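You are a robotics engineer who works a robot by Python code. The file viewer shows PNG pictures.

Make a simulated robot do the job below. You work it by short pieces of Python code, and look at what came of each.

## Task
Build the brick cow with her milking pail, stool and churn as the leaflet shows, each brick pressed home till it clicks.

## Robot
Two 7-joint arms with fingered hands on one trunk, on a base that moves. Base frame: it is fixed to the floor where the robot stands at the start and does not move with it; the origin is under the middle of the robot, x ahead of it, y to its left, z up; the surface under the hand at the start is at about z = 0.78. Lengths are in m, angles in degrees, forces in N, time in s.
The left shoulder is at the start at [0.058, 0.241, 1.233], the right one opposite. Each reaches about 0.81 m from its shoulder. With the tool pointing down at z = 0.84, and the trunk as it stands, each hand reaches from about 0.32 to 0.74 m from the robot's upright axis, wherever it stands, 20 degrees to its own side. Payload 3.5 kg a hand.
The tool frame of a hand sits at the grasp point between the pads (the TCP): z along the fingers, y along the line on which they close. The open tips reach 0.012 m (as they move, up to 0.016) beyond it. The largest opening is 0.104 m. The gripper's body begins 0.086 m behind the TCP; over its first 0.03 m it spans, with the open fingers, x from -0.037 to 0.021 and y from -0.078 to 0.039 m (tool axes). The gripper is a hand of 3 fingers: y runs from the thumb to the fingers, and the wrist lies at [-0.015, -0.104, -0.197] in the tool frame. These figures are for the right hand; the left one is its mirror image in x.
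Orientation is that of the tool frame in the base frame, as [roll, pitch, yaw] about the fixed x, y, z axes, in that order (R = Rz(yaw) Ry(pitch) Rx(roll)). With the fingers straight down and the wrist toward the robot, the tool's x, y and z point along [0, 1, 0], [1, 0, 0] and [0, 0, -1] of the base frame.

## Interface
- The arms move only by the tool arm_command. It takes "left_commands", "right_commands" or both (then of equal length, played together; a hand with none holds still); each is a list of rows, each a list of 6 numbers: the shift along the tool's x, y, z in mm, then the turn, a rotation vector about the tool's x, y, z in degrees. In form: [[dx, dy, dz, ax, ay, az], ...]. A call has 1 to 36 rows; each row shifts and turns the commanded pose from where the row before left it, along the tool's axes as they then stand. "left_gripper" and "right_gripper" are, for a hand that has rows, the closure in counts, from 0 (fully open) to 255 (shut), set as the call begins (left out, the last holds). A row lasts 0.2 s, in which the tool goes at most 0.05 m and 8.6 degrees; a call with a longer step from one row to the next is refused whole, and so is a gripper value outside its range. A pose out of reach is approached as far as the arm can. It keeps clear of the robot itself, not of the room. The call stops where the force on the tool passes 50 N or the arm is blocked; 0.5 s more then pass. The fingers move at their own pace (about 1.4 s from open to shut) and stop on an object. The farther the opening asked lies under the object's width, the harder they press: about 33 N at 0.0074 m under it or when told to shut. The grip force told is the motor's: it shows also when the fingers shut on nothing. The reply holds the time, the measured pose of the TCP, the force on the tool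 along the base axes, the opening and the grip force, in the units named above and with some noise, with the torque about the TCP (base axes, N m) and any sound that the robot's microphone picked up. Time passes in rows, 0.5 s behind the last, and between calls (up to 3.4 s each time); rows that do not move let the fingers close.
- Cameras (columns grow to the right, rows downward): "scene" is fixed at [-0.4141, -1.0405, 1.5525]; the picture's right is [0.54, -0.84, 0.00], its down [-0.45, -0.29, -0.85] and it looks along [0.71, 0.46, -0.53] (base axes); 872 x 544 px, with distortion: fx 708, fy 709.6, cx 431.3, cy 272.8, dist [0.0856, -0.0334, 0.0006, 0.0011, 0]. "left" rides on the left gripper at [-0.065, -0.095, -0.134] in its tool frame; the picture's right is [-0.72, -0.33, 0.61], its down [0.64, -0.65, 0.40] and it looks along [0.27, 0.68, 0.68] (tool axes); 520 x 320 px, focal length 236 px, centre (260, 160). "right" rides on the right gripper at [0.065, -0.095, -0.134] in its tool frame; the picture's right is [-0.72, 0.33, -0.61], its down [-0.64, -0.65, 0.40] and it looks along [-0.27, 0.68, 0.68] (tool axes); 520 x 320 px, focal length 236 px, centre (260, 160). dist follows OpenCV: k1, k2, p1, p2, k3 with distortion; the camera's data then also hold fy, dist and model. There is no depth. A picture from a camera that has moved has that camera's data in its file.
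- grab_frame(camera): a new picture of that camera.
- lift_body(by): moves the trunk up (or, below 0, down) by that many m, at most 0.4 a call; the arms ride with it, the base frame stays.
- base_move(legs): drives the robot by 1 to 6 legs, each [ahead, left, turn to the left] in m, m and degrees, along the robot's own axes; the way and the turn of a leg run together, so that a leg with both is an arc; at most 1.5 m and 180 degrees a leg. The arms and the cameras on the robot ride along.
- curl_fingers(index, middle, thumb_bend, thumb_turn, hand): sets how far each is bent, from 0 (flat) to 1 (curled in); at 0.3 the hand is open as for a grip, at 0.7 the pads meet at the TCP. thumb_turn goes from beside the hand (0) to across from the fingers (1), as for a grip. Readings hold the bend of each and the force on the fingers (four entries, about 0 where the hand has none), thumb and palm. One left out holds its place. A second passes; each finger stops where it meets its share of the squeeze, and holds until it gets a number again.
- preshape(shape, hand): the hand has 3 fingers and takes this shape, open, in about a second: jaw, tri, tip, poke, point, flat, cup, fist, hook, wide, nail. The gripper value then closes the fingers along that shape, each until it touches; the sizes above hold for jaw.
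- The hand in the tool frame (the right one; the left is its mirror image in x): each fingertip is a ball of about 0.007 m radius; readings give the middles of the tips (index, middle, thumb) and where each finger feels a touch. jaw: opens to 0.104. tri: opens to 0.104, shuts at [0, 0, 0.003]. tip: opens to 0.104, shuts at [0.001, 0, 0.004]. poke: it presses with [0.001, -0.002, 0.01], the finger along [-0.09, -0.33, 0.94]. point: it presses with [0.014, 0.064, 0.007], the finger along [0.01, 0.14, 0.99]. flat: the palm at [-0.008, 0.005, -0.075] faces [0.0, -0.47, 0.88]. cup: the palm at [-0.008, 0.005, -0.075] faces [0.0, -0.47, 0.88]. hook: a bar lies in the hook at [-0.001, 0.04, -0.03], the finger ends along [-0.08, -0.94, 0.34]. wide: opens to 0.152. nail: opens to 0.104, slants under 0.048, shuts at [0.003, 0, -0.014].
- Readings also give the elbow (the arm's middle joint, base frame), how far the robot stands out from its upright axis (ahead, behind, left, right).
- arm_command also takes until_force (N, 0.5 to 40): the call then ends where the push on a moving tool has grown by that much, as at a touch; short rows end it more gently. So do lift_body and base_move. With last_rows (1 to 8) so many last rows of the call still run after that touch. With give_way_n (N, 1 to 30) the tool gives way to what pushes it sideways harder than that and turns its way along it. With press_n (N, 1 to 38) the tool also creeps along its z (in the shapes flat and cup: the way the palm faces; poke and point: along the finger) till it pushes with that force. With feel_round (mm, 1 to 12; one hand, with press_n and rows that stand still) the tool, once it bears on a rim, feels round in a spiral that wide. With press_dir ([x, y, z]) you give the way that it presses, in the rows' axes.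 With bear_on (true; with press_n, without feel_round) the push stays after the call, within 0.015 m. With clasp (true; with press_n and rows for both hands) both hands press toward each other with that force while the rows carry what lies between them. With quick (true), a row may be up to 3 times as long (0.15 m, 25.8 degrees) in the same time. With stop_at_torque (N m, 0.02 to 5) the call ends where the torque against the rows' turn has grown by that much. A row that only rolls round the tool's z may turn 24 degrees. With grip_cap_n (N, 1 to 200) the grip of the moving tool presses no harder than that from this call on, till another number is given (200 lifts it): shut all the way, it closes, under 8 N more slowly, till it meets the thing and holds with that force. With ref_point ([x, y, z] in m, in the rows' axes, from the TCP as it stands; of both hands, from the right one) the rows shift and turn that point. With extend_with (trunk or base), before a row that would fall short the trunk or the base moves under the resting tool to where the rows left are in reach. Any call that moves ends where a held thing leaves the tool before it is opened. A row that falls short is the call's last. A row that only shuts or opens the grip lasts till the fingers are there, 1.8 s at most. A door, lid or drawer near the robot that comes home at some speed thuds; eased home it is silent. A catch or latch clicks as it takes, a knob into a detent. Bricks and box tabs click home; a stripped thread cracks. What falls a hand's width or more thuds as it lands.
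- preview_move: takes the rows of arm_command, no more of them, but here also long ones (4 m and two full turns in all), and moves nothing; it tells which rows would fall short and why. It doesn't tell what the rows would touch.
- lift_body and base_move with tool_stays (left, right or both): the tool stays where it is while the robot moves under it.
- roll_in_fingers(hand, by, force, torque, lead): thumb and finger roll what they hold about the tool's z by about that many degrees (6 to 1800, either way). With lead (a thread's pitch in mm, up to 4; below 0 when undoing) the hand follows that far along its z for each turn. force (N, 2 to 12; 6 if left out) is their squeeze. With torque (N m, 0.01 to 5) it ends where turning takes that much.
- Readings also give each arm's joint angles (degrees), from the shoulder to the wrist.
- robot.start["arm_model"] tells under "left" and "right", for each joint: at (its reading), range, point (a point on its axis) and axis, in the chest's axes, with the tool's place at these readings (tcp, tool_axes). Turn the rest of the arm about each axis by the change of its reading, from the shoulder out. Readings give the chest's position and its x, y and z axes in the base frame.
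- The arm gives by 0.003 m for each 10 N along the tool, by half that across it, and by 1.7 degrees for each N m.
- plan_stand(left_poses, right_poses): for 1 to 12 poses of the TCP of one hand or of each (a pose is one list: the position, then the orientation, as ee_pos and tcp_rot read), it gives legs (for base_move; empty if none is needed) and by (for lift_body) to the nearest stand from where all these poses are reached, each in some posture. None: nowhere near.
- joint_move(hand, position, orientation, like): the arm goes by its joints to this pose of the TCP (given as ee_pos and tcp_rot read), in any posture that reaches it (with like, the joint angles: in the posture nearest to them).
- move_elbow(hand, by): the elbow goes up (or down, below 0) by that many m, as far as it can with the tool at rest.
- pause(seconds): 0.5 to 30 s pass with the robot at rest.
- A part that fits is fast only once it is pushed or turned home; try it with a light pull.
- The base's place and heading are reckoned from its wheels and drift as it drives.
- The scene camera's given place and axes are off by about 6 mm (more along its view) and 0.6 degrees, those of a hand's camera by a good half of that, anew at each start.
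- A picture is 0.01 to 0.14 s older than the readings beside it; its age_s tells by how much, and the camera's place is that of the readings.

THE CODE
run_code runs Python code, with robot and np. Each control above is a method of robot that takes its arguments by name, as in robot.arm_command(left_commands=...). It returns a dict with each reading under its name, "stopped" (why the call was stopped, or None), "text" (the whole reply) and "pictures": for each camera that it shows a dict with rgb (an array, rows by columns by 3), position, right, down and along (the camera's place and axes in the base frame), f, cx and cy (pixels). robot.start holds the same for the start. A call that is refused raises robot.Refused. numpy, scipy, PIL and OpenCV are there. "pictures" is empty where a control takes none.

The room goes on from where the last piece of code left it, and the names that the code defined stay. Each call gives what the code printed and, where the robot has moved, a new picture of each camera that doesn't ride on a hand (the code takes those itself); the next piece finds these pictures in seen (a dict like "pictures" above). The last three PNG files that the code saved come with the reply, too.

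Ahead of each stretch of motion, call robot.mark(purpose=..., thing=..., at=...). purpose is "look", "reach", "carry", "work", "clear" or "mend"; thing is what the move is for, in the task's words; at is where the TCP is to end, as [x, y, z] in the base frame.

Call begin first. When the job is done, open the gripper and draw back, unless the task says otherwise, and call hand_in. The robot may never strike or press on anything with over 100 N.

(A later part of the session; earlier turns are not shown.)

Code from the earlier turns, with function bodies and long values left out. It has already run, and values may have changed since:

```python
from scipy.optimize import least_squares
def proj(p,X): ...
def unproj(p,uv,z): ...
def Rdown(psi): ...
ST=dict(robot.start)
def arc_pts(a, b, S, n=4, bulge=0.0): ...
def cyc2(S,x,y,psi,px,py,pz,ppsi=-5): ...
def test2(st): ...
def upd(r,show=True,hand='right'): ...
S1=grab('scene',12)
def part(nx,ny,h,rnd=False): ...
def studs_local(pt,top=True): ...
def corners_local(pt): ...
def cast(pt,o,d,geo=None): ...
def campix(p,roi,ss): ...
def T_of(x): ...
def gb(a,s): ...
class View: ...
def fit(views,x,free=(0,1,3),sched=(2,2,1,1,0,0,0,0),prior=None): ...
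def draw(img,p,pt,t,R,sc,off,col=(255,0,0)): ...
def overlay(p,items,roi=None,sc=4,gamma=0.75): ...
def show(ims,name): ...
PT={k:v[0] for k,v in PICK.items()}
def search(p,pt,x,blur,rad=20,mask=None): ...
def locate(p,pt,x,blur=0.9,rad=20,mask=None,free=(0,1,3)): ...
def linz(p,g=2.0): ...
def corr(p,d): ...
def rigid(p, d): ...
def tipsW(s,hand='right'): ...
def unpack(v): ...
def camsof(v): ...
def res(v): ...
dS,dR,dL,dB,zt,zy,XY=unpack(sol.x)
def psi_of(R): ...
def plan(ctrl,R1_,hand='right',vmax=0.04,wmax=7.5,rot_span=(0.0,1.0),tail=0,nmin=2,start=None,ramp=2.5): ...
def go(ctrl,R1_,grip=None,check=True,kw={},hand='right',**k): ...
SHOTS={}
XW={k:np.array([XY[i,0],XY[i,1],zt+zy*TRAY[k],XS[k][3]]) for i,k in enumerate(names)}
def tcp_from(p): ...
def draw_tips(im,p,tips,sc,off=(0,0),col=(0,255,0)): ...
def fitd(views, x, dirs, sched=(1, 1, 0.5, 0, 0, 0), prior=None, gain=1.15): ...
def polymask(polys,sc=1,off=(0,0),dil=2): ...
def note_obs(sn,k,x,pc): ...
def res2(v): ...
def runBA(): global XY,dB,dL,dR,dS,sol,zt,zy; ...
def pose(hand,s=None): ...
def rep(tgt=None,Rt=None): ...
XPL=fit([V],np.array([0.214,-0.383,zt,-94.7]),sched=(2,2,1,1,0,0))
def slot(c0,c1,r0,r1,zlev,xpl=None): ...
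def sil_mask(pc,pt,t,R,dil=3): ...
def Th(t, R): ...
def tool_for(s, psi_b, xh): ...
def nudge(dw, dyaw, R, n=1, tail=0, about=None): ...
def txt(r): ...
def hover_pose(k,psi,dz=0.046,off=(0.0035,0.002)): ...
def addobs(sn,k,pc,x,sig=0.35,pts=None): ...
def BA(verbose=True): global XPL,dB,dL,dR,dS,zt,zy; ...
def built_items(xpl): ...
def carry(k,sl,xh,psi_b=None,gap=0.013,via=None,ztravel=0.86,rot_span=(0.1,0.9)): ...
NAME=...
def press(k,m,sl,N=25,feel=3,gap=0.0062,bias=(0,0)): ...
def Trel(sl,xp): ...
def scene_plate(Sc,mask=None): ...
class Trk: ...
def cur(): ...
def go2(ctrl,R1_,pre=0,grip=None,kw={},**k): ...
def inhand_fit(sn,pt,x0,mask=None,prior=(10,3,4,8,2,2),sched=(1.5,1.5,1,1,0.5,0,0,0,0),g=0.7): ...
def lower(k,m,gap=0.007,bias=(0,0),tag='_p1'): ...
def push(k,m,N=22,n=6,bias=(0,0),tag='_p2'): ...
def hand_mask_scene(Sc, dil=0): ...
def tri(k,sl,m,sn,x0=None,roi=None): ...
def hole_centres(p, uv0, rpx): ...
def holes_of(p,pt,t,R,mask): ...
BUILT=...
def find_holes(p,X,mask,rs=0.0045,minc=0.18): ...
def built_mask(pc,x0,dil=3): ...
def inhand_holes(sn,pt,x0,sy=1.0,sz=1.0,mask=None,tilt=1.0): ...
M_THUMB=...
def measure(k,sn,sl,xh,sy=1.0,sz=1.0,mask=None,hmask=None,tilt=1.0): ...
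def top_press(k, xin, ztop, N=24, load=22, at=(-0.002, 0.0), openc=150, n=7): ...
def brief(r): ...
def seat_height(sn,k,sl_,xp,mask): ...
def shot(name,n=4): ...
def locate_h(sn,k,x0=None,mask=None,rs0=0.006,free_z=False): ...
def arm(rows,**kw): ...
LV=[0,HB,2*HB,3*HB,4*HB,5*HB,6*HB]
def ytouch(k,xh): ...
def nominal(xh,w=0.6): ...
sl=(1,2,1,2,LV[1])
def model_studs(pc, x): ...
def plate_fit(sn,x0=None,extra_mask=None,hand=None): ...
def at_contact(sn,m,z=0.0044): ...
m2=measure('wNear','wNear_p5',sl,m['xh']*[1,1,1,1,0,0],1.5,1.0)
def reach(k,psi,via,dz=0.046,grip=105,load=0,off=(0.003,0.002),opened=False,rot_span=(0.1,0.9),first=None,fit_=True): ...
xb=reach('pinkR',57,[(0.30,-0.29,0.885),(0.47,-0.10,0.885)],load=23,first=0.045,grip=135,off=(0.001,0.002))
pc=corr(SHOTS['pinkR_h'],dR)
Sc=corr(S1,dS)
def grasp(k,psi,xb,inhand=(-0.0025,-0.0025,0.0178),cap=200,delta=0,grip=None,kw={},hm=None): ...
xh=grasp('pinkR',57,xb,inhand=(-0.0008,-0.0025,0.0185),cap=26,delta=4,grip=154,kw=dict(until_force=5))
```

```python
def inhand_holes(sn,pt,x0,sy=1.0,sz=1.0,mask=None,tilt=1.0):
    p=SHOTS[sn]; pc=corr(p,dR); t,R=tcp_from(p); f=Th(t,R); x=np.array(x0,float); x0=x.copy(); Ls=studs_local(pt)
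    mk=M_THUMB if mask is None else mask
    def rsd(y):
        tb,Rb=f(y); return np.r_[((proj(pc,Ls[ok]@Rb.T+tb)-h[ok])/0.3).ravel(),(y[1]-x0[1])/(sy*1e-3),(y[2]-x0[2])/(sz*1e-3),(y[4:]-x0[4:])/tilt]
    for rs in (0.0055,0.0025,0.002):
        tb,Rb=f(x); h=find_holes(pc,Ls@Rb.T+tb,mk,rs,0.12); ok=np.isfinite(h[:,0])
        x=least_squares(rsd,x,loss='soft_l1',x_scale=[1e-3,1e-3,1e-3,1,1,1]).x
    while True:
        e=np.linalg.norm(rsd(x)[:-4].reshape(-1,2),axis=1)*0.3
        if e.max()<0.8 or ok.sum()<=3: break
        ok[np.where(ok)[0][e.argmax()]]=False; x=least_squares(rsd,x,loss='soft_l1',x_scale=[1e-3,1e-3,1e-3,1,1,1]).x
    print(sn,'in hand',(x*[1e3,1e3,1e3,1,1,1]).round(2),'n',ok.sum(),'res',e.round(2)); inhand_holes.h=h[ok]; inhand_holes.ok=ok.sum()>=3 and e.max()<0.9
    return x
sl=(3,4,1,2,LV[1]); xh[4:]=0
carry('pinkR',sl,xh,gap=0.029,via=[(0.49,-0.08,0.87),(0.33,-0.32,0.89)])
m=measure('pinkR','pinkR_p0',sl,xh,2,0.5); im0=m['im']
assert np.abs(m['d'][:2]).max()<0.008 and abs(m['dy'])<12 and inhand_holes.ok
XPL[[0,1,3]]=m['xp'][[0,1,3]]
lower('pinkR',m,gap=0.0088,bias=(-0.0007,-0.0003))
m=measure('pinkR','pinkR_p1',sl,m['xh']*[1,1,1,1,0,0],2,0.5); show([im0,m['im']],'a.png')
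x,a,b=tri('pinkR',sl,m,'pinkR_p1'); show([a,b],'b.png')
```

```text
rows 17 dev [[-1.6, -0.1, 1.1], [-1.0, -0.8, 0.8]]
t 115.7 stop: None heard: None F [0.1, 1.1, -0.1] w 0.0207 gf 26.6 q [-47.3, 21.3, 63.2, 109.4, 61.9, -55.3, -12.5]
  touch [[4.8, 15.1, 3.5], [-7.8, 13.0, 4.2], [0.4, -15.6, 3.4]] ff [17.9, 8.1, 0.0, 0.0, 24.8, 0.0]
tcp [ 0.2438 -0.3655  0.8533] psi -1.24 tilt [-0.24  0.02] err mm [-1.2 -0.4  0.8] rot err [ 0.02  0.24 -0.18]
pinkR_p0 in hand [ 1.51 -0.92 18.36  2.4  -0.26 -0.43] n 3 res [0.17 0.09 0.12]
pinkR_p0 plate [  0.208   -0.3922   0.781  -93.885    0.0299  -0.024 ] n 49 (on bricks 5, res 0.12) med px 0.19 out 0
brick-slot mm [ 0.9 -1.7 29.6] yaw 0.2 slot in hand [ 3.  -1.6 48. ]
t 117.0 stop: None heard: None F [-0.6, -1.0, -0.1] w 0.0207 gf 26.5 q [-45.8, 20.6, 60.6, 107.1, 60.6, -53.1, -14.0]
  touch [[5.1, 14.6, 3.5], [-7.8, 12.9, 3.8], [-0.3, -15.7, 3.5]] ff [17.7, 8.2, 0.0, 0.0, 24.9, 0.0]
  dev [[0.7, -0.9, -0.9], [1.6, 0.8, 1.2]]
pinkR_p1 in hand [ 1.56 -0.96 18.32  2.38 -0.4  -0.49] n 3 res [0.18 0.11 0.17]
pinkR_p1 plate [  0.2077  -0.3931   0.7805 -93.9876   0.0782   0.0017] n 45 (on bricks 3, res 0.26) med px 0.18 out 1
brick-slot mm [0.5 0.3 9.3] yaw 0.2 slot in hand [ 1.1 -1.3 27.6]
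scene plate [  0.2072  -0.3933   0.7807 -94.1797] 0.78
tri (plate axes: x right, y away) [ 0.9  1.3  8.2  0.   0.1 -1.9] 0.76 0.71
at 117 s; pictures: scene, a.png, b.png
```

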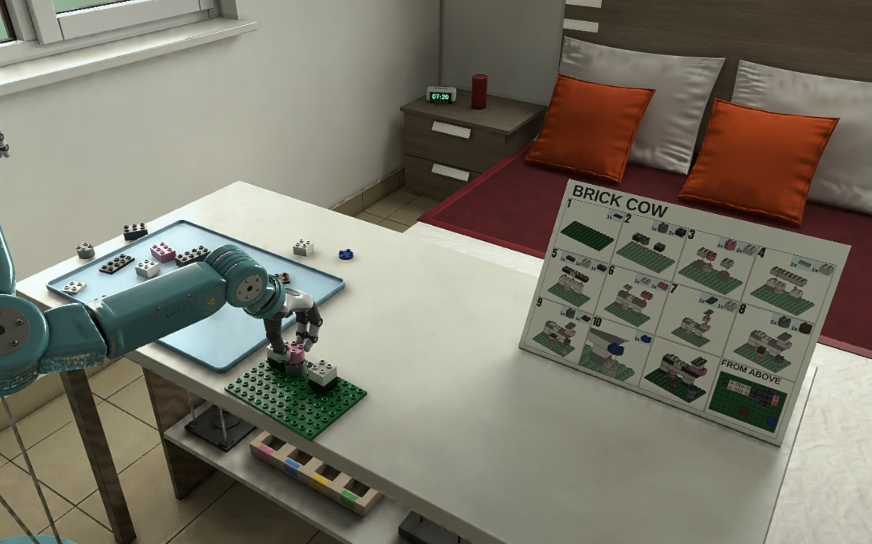

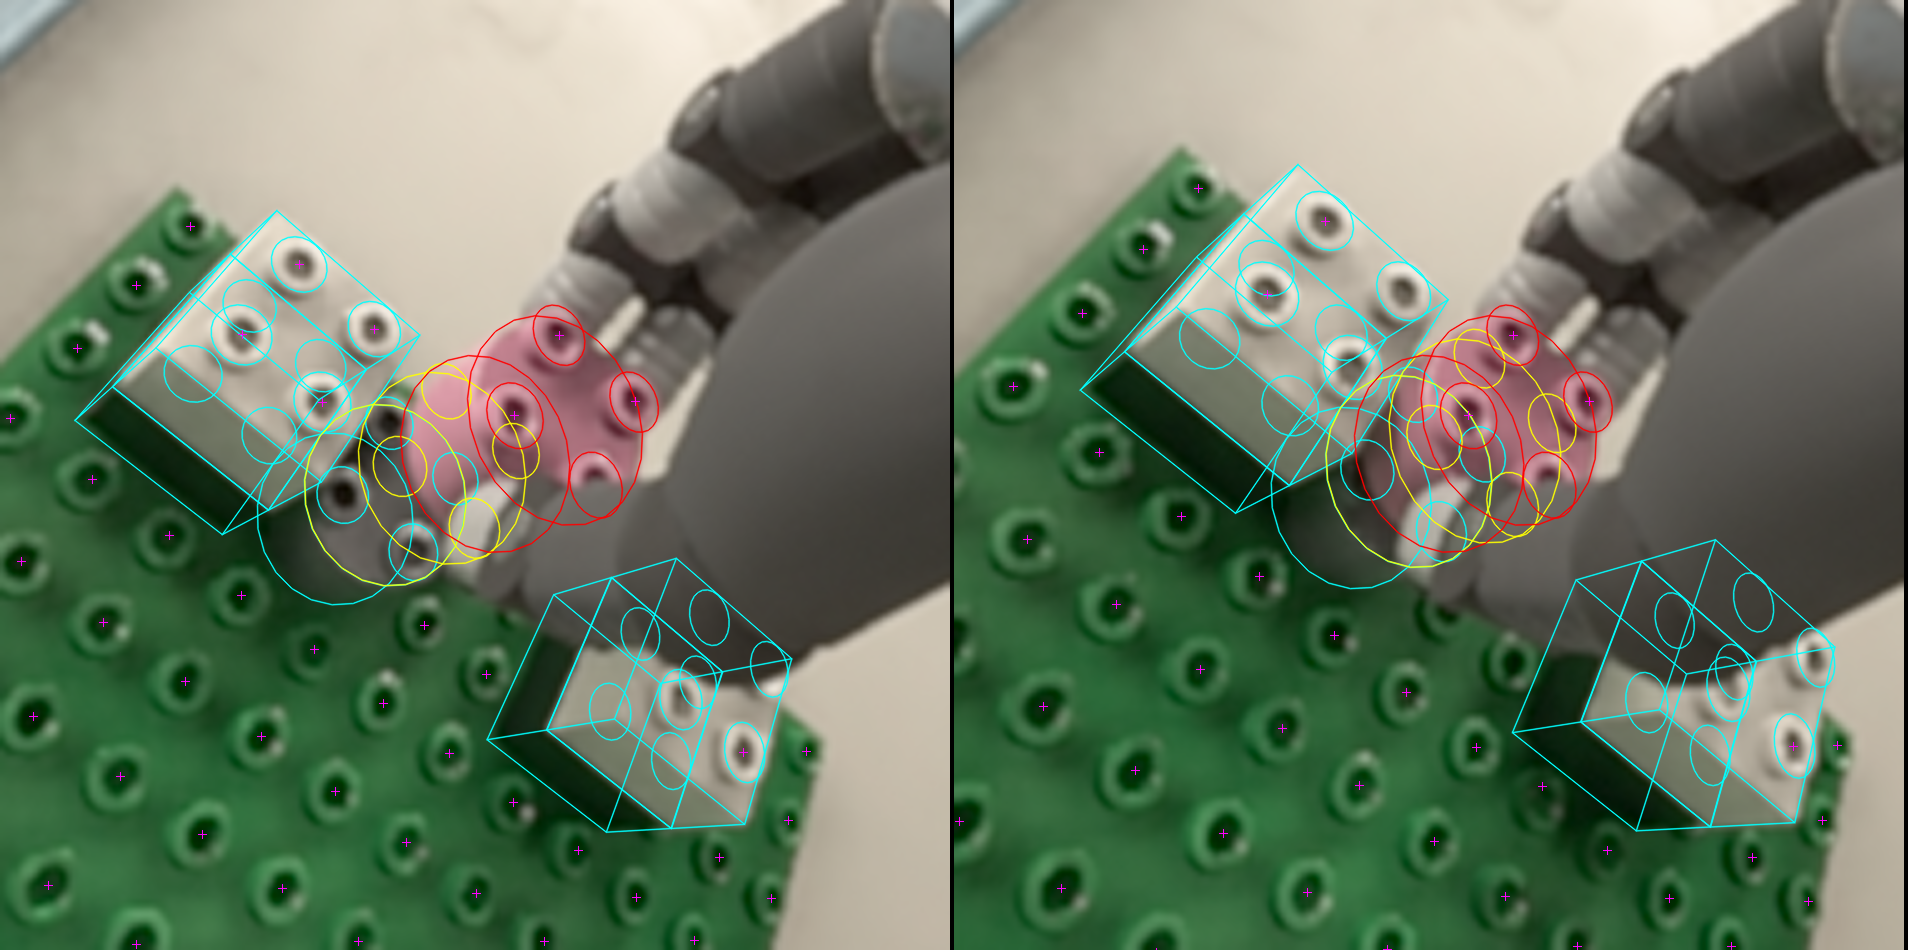

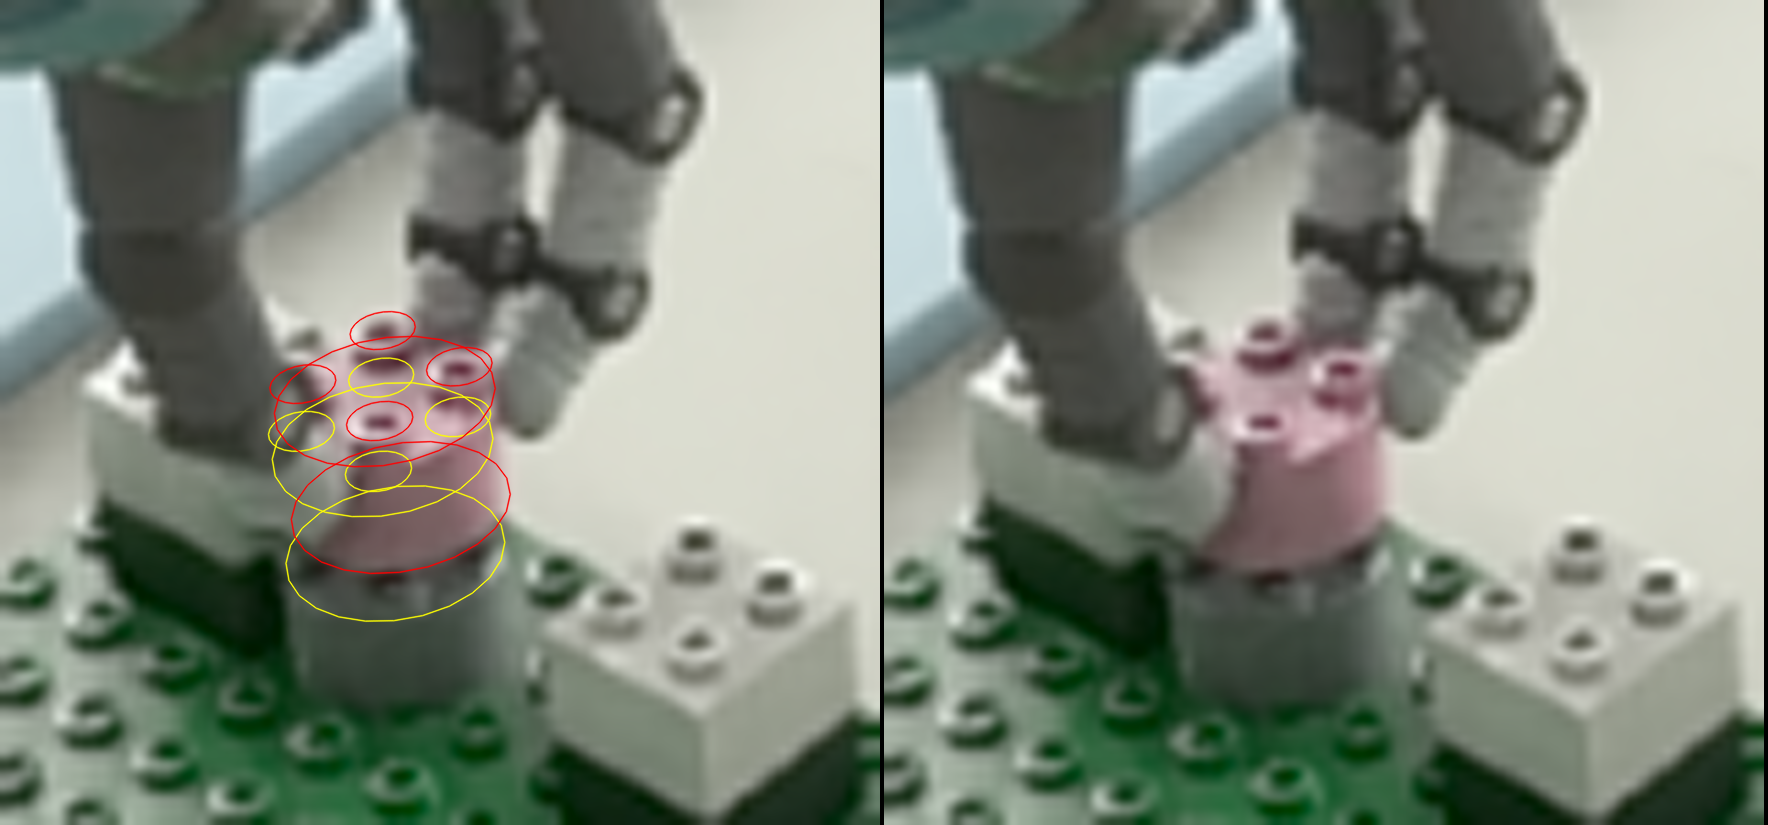

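```python
def push(k,m,N=22,n=7,bias=(0,0),tag='_p2'):
    R=m['R']; d=-m['d']*[1,1,0]+R@np.array([bias[0],bias[1],0])
    robot.mark(purpose='work',thing=NAME[k],at=[float(v) for v in m['t']-m['d']])
    rows=nudge(d,-m['dy'],R,about=m['xh'][:3])
    if np.linalg.norm(d)>0.0007 or abs(m['dy'])>1.5:
        rows[0][2]=max(0,min(2.0,m['d'][2]*1000-7)); r=arm(rows); rows=[[0]*6]
    r=arm(rows+[[0]*6]*(n-1),press_n=N); brief(r); print('  meanF',r.get('right_mean force'),'torque',r['right_wrist_torque']); rep()
    shot(k+tag,6); return r
m['d']=np.array([0.0009,0.0,0.0088])
r=push('pinkR',m,N=20,bias=(0,-0.0003))
m2=measure('pinkR','pinkR_p2',sl,m['xh']*[1,1,1,1,0,0],1.5,1.0); show([m2['im']],'a.png')
```

```text
t 119.1 stop: None heard: click F [-4.1, 2.6, 18.5] w 0.0214 gf 25.5 q [-44.7, 20.1, 59.3, 105.8, 59.7, -51.4, -14.8]
  touch [[4.1, 13.4, 3.9], [-9.8, 12.1, 2.9], [-0.5, -17.9, 3.5]] ff [19.0, 8.7, 0.0, 0.0, 29.8, 0.0]
  meanF [-3.64, 0.34, 13.13] torque [-0.02, 0.11, 0.04]
tcp [ 0.2428 -0.3639  0.8235] psi -1.68 tilt [ 0.25 -0.24]
pinkR_p2 in hand [-0.27 -0.78 18.41  2.55  0.04  0.3 ] n 3 res [0.14 0.1  0.03]
pinkR_p2 plate [  0.2072  -0.3938   0.7815 -94.0707   0.0977  -0.0565] n 40 (on bricks 3, res 0.29) med px 0.17 out 0
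brick-slot mm [ 0.7  0.  -0.7] yaw -0.2 slot in hand [-0.2 -1.5 17.7]
at 119 s; pictures: scene, a.png
```

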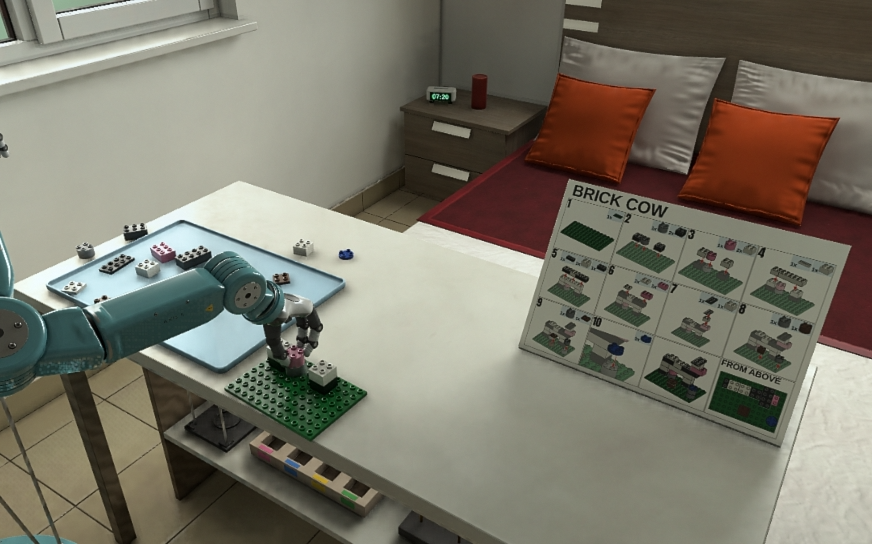

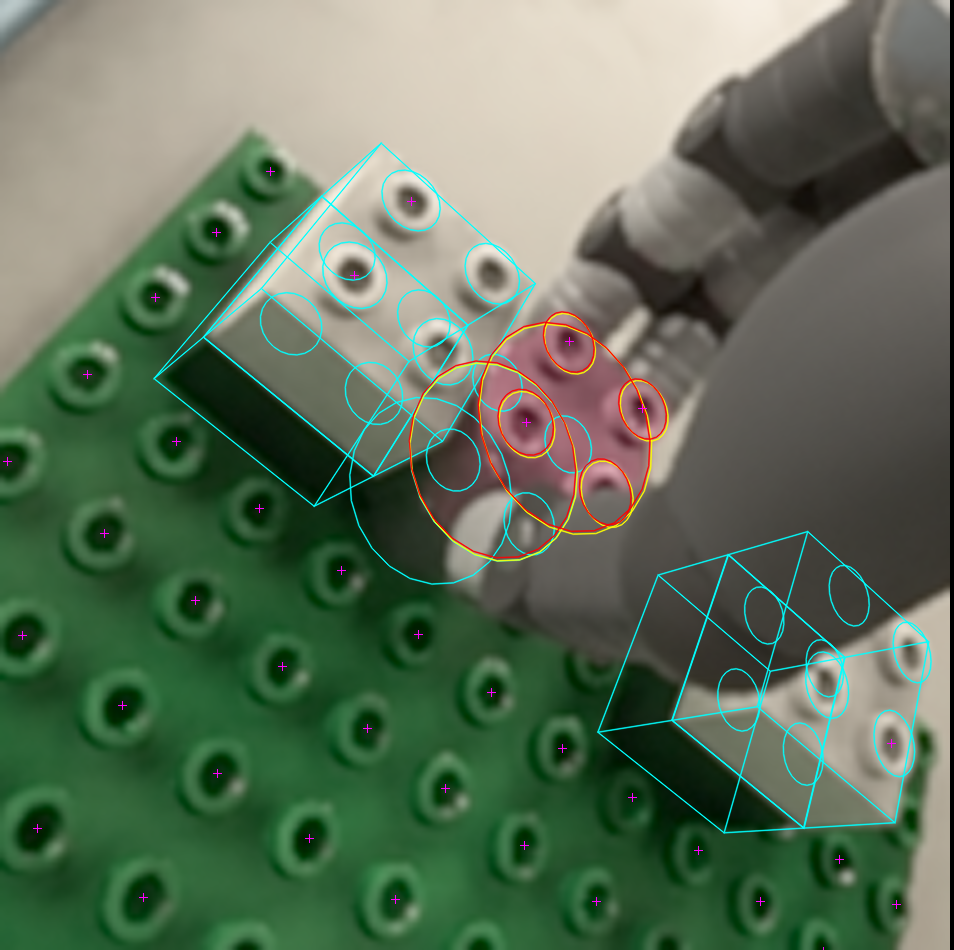

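```python
BUILT.append(('pinkR',)+sl); XPL[[0,1,3]]=m2['xp'][[0,1,3]]
print(XW['w6'], unproj(corr(S1,dS),[[40+745/4,170+895/4],[40+1050/4,170+1085/4]],0.7805))
xb=reach('w6',85.8,[(0.29,-0.33,0.89),(0.39,-0.15,0.885)],load=18.5,first=0.045,grip=110,off=(0.002,0.002),rot_span=(0.12,0.92))
```

```text
[ 0.3839 -0.0612  0.7856 -4.1497] [[ 0.1455 -0.3037  0.7805]
 [ 0.1302 -0.4755  0.7805]]
t 120.2 stop: None heard: None F [0.4, -0.4, -0.3] w 0.0432 gf 0.0 q [-45.4, 20.2, 60.1, 106.7, 59.9, -52.3, -13.9]
  rows 17 dev [[-1.1, 0.4, -0.3], [-1.8, 3.0, 0.7]]
t 123.9 stop: None heard: None F [0.3, 0.0, -0.4] w 0.058 gf 0.0 q [6.3, 59.2, -4.0, 89.9, 91.2, -66.7, -61.7]
tcp [ 0.3809 -0.0576  0.8499] psi 86.04 tilt [-0.01  0.  ] err mm [-1.2  1.4  0.2] rot err [0.   0.01 0.24]
w6_h w6 [ 0.3848 -0.0632  0.7856 -4.1184] d [ 0.9 -2.  -0.   0. ] n 7 res [0.16 0.1  0.18 0.11 0.07 0.21 0.1 ]
w6_h w6 [ 0.3848 -0.0632  0.7855 -4.1186] d [ 0.9 -2.  -0.1  0. ] n 7 res [0.16 0.11 0.18 0.11 0.07 0.21 0.09]
at 124 s; pictures: scene, a.png
```

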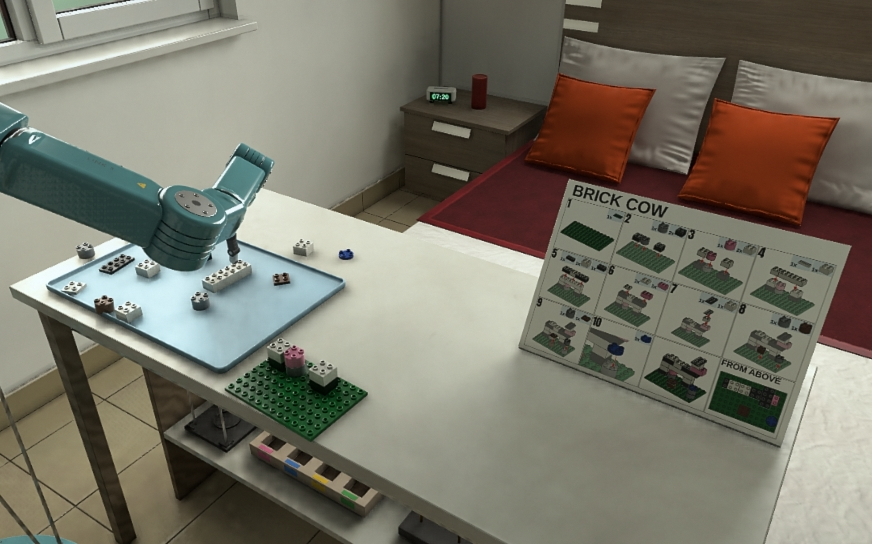

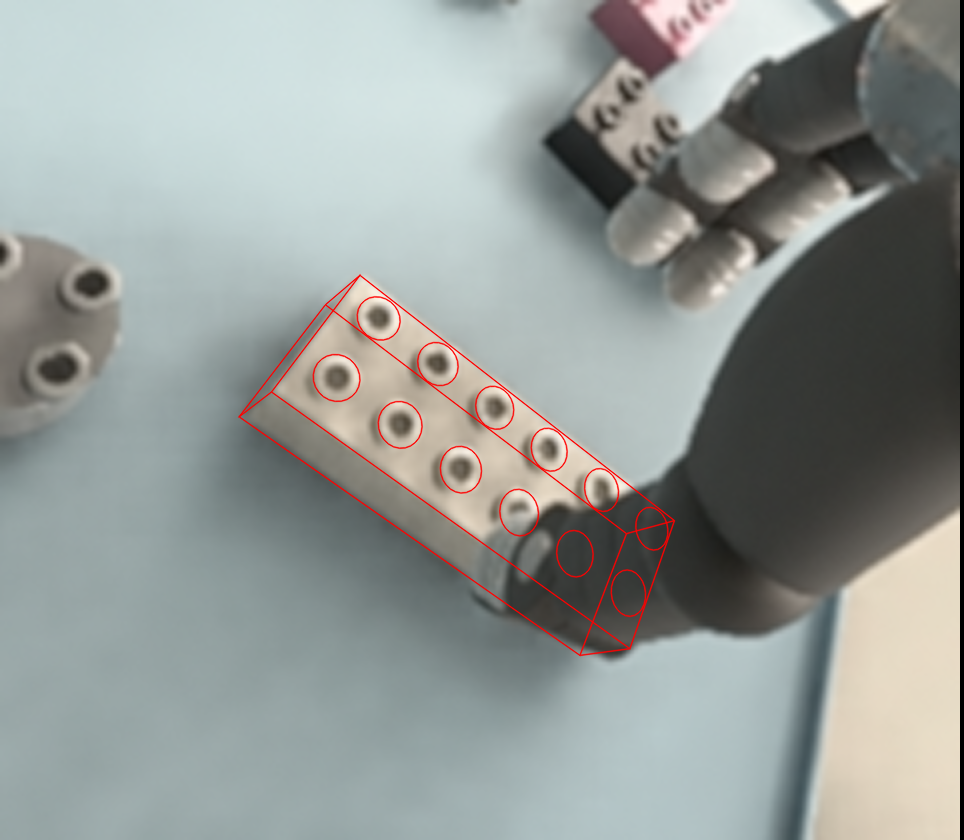

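```python
xh=grasp('w6',86,xb,inhand=(-0.002,-0.0025,0.017))
sl=(3,8,1,2,LV[2])
carry('w6',sl,nominal(xh),gap=0.017,via=[(0.38,-0.12,0.875),(0.30,-0.37,0.895)],rot_span=(0.1,0.85))
m=measure('w6','w6_p0',sl,ytouch('w6',xh),0.7,0.7,tilt=3); show([grasp.im,m['im']],'a.png')
```

```text
rows 5 dev [[-0.7, -0.6, 0.3], [-0.3, 1.9, 0.8]]
t 125.3 stop: None heard: None F [-0.6, 0.2, 0.1] w 0.058 gf 0.0 q [8.0, 54.4, -6.9, 82.5, 89.5, -64.7, -68.4]
tcp [ 0.3827 -0.0602  0.8029] psi 85.98 tilt [-0.01 -0.01] err mm [-0.3  0.3  0.3] rot err [-0.01  0.01  0.09]
t 127.0 stop: None heard: None F [0.2, -0.7, 0.0] w 0.026 gf 33.2 q [7.9, 54.5, -6.9, 82.5, 89.4, -64.7, -68.3]
  touch [[6.2, 13.4, 4.0], [-10.6, 12.8, 4.2], [-0.2, -18.6, 2.8]] ff [6.2, 3.9, 0.0, 0.0, 10.1, 0.0]
  expected in-hand y,z -3.1 17.4 dev [[-0.3, -1.0, 0.2], [0.1, 1.4, 0.7]]
w6_g1 in hand [-2.45 -3.4  17.84  0.97 -0.32 -0.24] n 7 res [0.16 0.6  0.12 0.37 0.1  0.13 0.11]
  rows 18 dev [[-1.1, -1.5, -0.4], [-0.9, -0.6, -0.2]]
t 131.1 stop: None heard: None F [-0.6, -0.3, -0.7] w 0.0209 gf 32.5 q [-49.3, 22.9, 65.3, 105.5, 64.8, -53.7, -12.4]
  touch [[1.3, 14.1, 2.9], [-11.9, 13.1, 3.9], [-2.1, -17.3, 2.2]] ff [22.6, 11.3, 0.0, 0.1, 33.5, 0.0]
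tcp [ 0.2419 -0.3948  0.8591] psi -4.60 tilt [0.13 0.27] err mm [-0.9 -0.9 -0.3] rot err [ 0.27 -0.13 -0.02]
w6_p0 in hand [-4.89 -2.49 17.49  4.64 -0.54 -1.53] n 7 res [0.27 0.32 0.05 0.12 0.12 0.07 0.16]
w6_p0 plate [  0.2077  -0.3945   0.7807 -94.1036   0.1226  -0.0308] n 53 (on bricks 4, res 0.14) med px 0.16 out 1
brick-slot mm [-0.4 -3.  17. ] yaw -5.1 slot in hand [-2.3 -2.2 34.5]
at 131 s; pictures: scene, a.png
```

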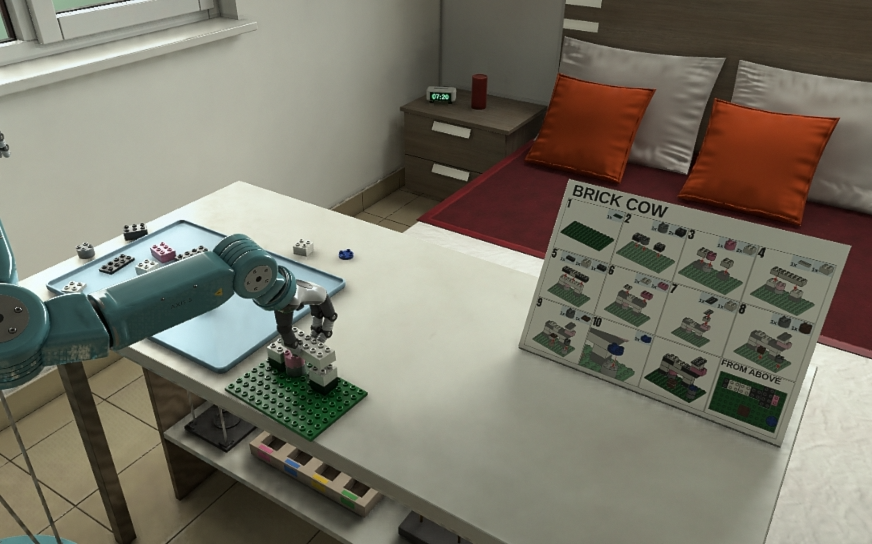

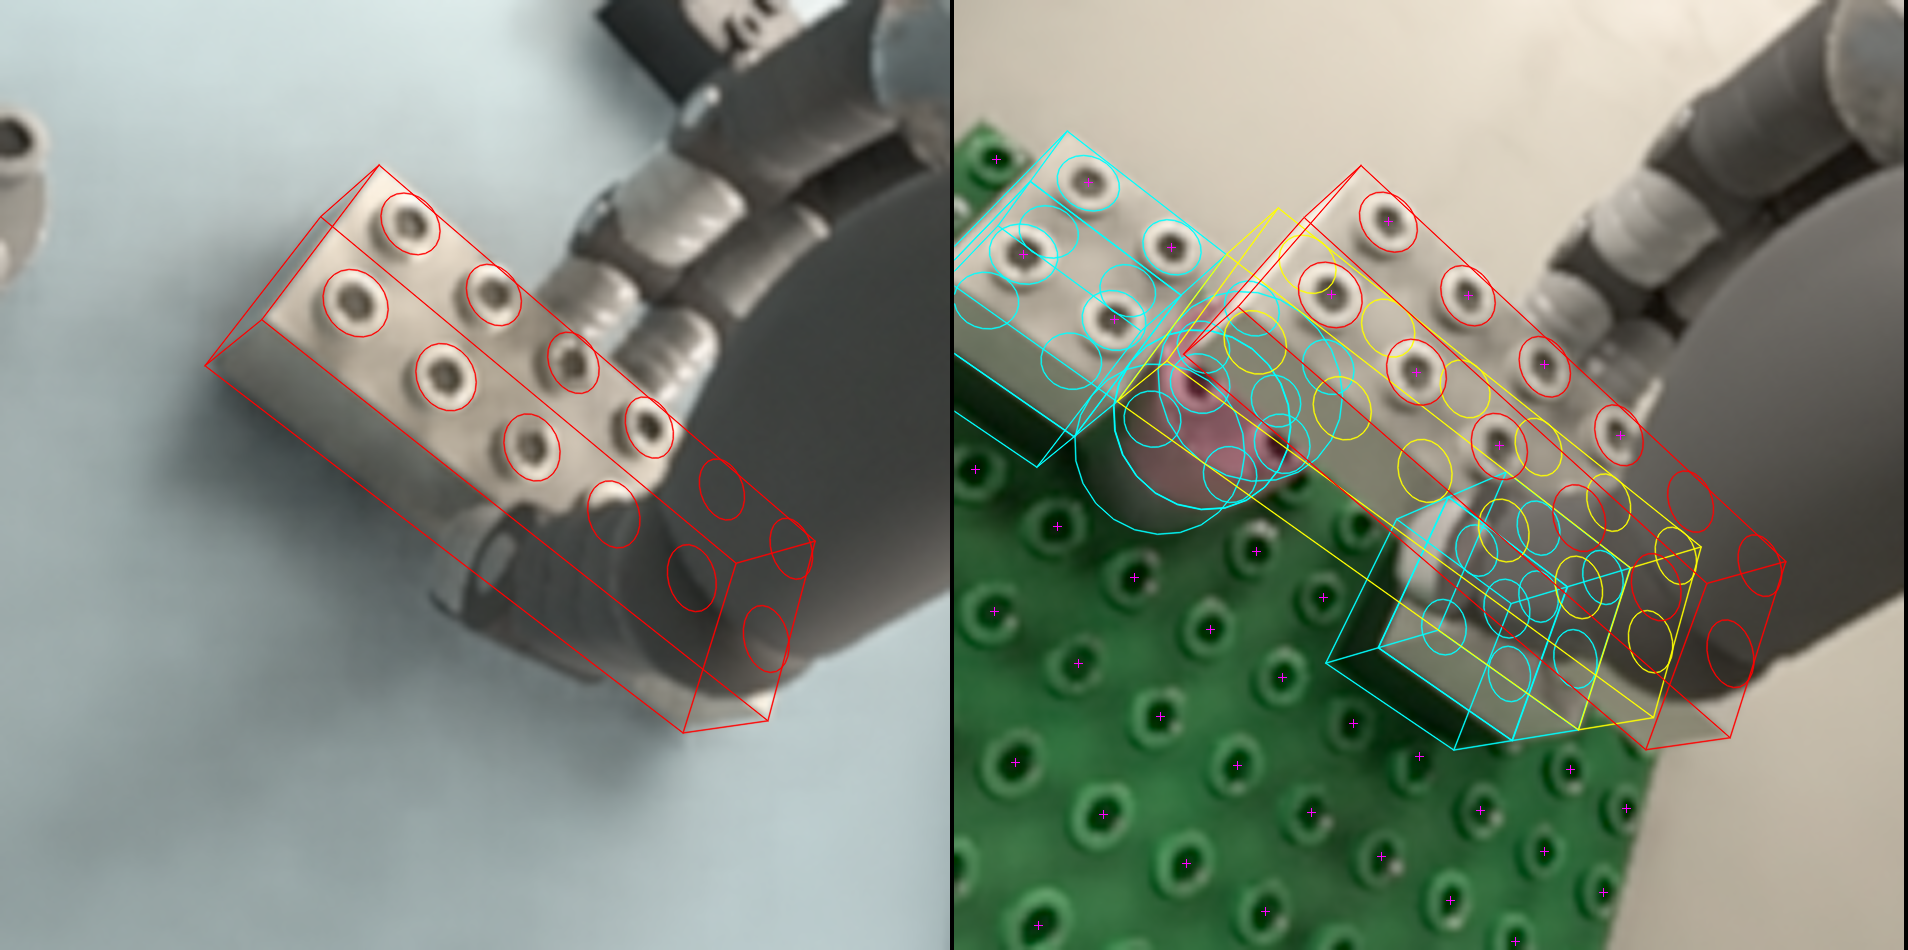

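```python
XPL[[0,1,3]]=m['xp'][[0,1,3]]
lower('w6',m,gap=0.0095,bias=(0,-0.0005))
m=measure('w6','w6_p1',sl,ytouch('w6',m['xh']),0.7,0.7,tilt=3)
x,a,b=tri('w6',sl,m,'w6_p1'); show([m['im'],a],'a.png')
```

```text
t 131.9 stop: None heard: None F [0.7, -0.1, -0.3] w 0.021 gf 33.0 q [-49.6, 23.7, 64.3, 102.9, 69.8, -52.8, -20.3]
  touch [[1.9, 13.8, 2.9], [-11.4, 13.5, 4.0], [-2.3, -18.0, 2.9]] ff [22.2, 12.6, 0.0, 0.0, 34.2, 0.0]
  dev [[-1.5, -1.1, -1.0], [0.1, -0.1, 1.0]]
w6_p1 in hand [-5.16 -2.34 17.63  2.86 -0.43 -1.3 ] n 7 res [0.04 0.19 0.02 0.07 0.18 0.15 0.1 ]
w6_p1 plate [  0.2074  -0.3941   0.7808 -94.1085   0.1094  -0.0758] n 49 (on bricks 4, res 0.16) med px 0.19 out 1
brick-slot mm [-0.3 -0.9  9.2] yaw 1.8 slot in hand [-4.7 -1.9 26.8]
scene plate [  0.2068  -0.3947   0.7807 -94.4128] 0.79
tri (plate axes: x right, y away) [ 1.1  0.1  9.1  1.5  1.2 -0.9] 0.79 0.88
at 132 s; pictures: scene, a.png
```

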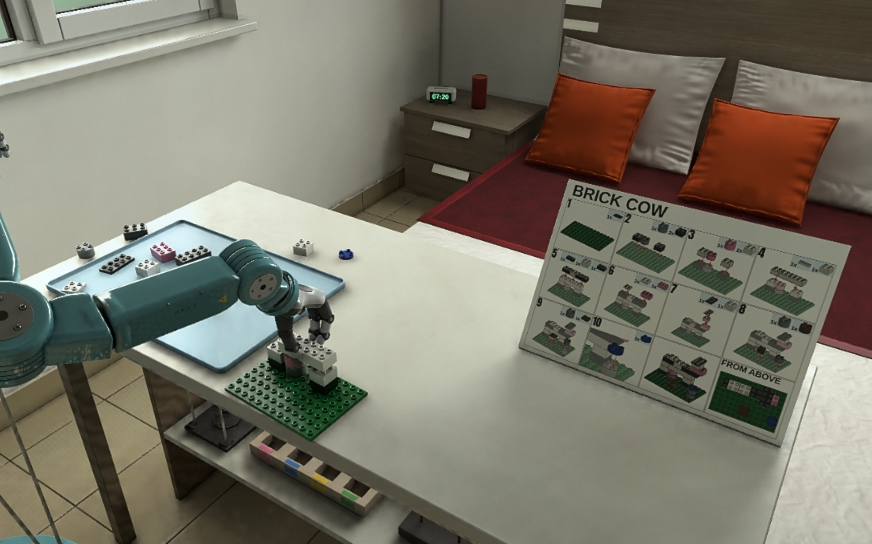

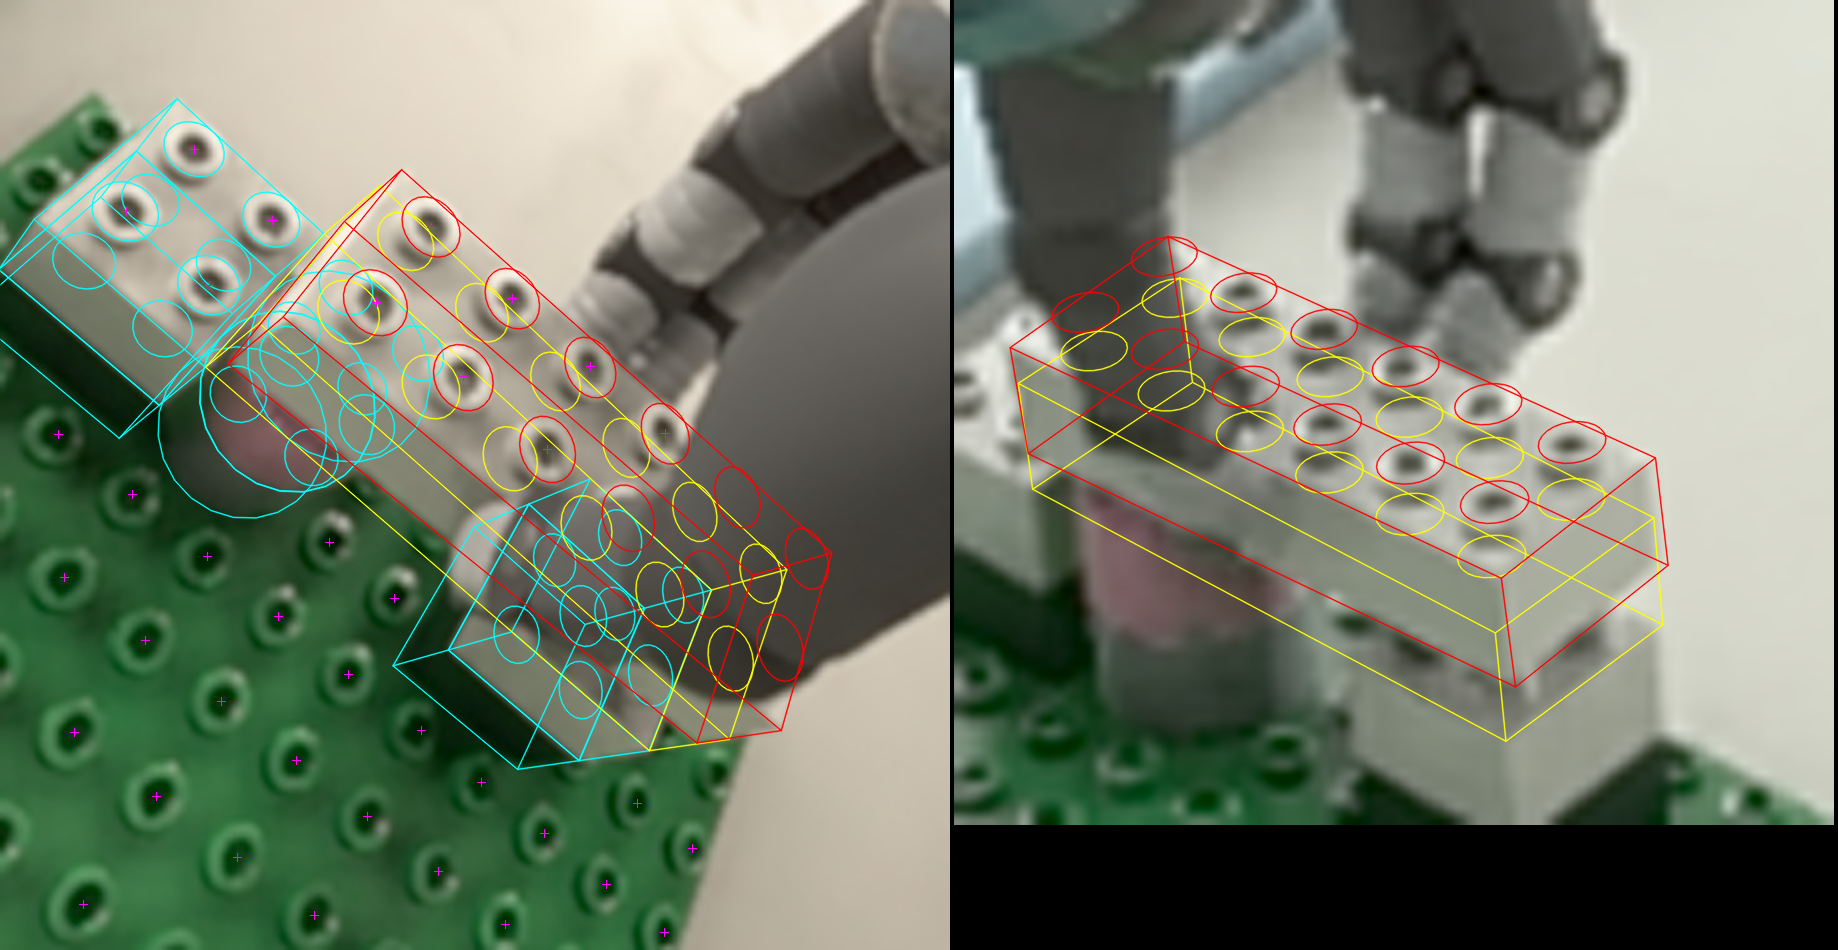

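```python
def refine(k,m,sl,tag,bias=(0,-0.0003),dz=0.0,**kw):
    R=m['R']; d=-m['d']*[1,1,0]+R@np.array([bias[0],bias[1],0])+[0,0,-dz]
    r=arm(nudge(d,-m['dy'],R,about=m['xh'][:3])); brief(r); shot(k+tag,5)
    return measure(k,k+tag,sl,ytouch(k,m['xh']),0.7,0.7,**kw)
m=refine('w6',m,sl,'_p1b',dz=0.0015,tilt=3); show(m['im'],'a.png')
```

```text
t 132.6 stop: None heard: None F [-0.3, 0.0, -1.1] w 0.021 gf 32.9 q [-49.3, 23.3, 64.1, 104.0, 67.5, -52.7, -17.2]
  touch [[1.6, 13.8, 3.0], [-11.6, 13.4, 4.1], [-1.8, -17.9, 2.5]] ff [22.2, 12.7, 0.0, 0.0, 34.2, 0.0]
w6_p1b in hand [-5.12 -2.13 17.76  2.46 -0.49 -0.97] n 7 res [0.17 0.1  0.09 0.22 0.06 0.16 0.05]
w6_p1b plate [  0.2074  -0.3945   0.7799 -94.1667   0.0998  -0.0501] n 51 (on bricks 4, res 0.25) med px 0.2 out 0
brick-slot mm [0.3 0.8 9.1] yaw 0.4 slot in hand [-6.3 -2.3 26.9]
at 133 s; pictures: scene, a.png
```

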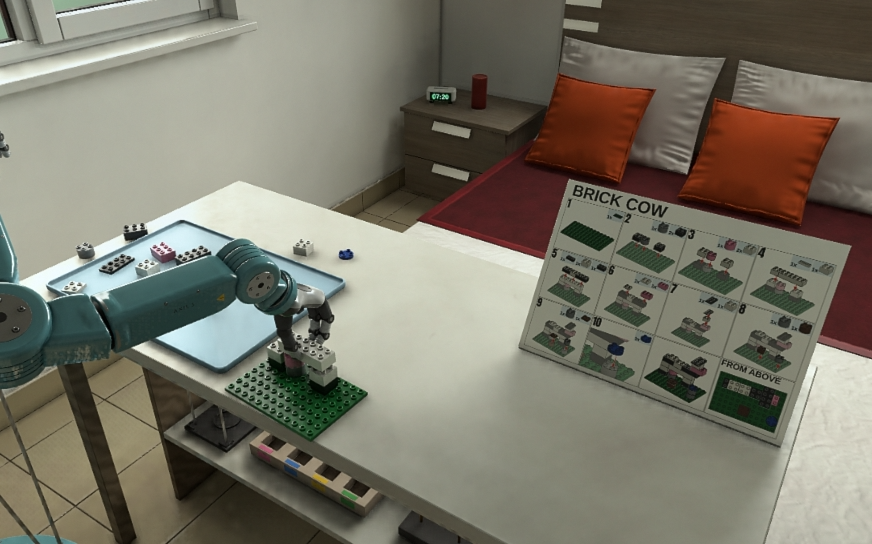

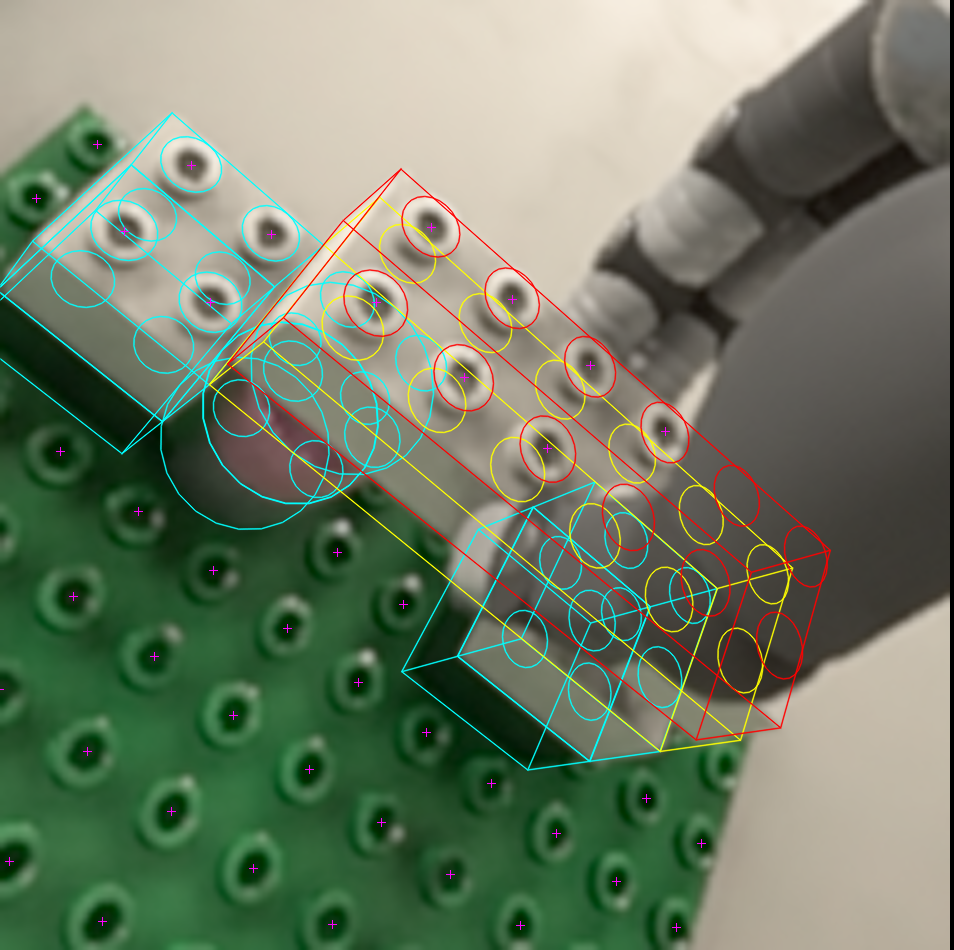

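```python
m['d']=np.array([0.0004,0.0005,0.0088])
r=push('w6',m,N=27,n=8,bias=(0,-0.0002))
m2=measure('w6','w6_p2',sl,m['xh'],1.5,1.0,tilt=3); show([m2['im']],'a.png')
```

```text
t 134.9 stop: None heard: None F [-3.4, -0.1, 25.9] w 0.021 gf 33.1 q [-48.3, 23.0, 62.9, 103.0, 66.5, -51.3, -17.6]
  touch [[1.3, 12.5, 2.9], [-11.3, 12.2, 2.7], [-1.6, -19.0, 2.4]] ff [21.8, 13.0, 0.1, 0.0, 36.6, 0.0]
  meanF [-2.89, 0.86, 18.78] torque [-0.08, 0.21, 0.08]
tcp [ 0.2423 -0.3895  0.8438] psi -1.60 tilt [ 0.62 -0.15]
w6_p2 in hand [-5.55 -2.16 17.07  2.46 -0.46  0.1 ] n 6 res [0.04 0.11 0.11 0.24 0.13 0.17]
w6_p2 plate [  0.2076  -0.3938   0.7805 -94.1168   0.1198  -0.0747] n 50 (on bricks 3, res 0.1) med px 0.18 out 1
brick-slot mm [0.9 1.  2.4] yaw 0.1 slot in hand [-6.5 -2.9 19.4]
at 135 s; pictures: scene, a.png
```

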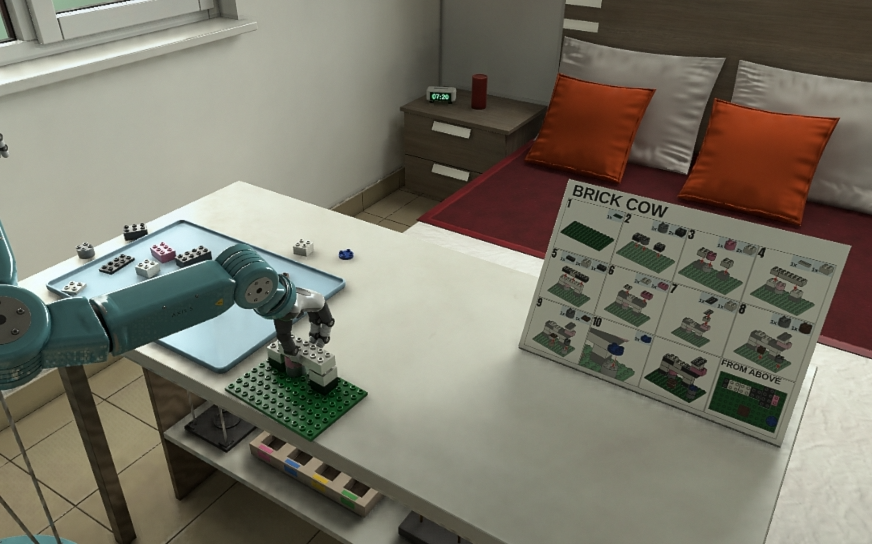

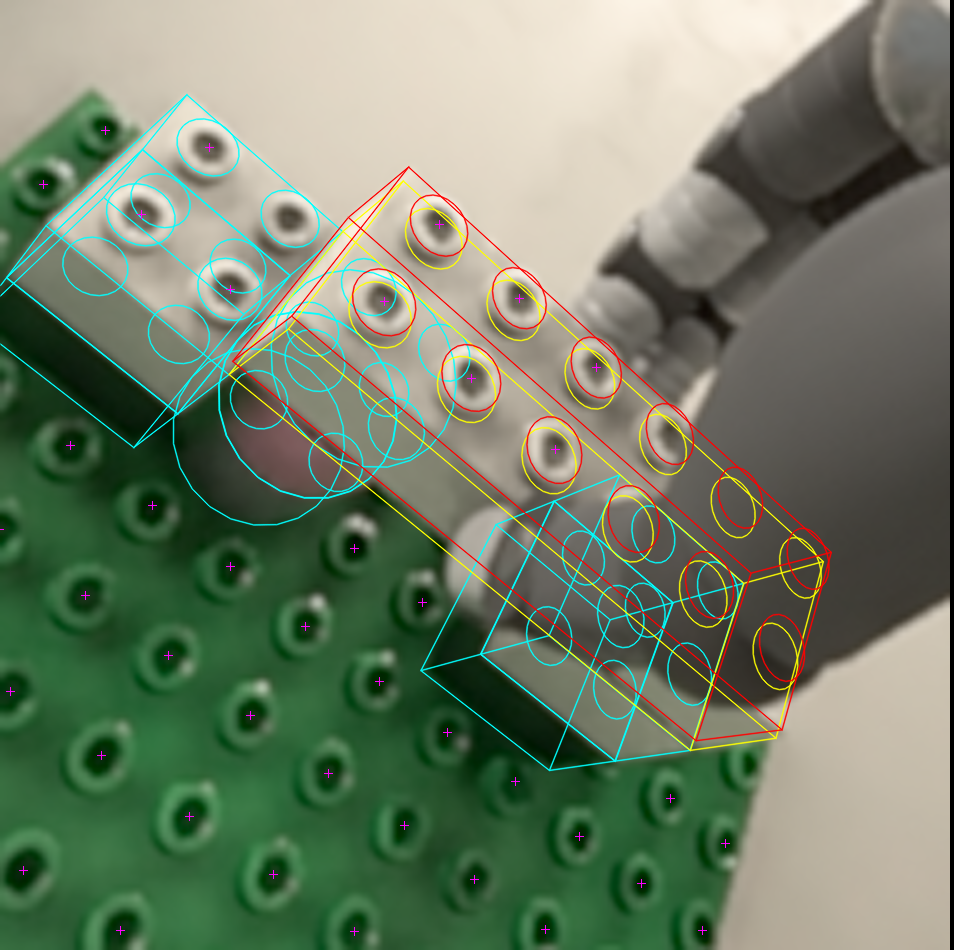

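```python
x,a,b=tri('w6',sl,m2,'w6_p2'); show([a,b],'a.png')
```

```text
scene plate [  0.2068  -0.3947   0.7807 -94.4219] 0.79
tri (plate axes: x right, y away) [-0.8  0.3  3.  -0.5  1.  -0.4] 0.77 0.88
at 135 s; pictures: a.png
```

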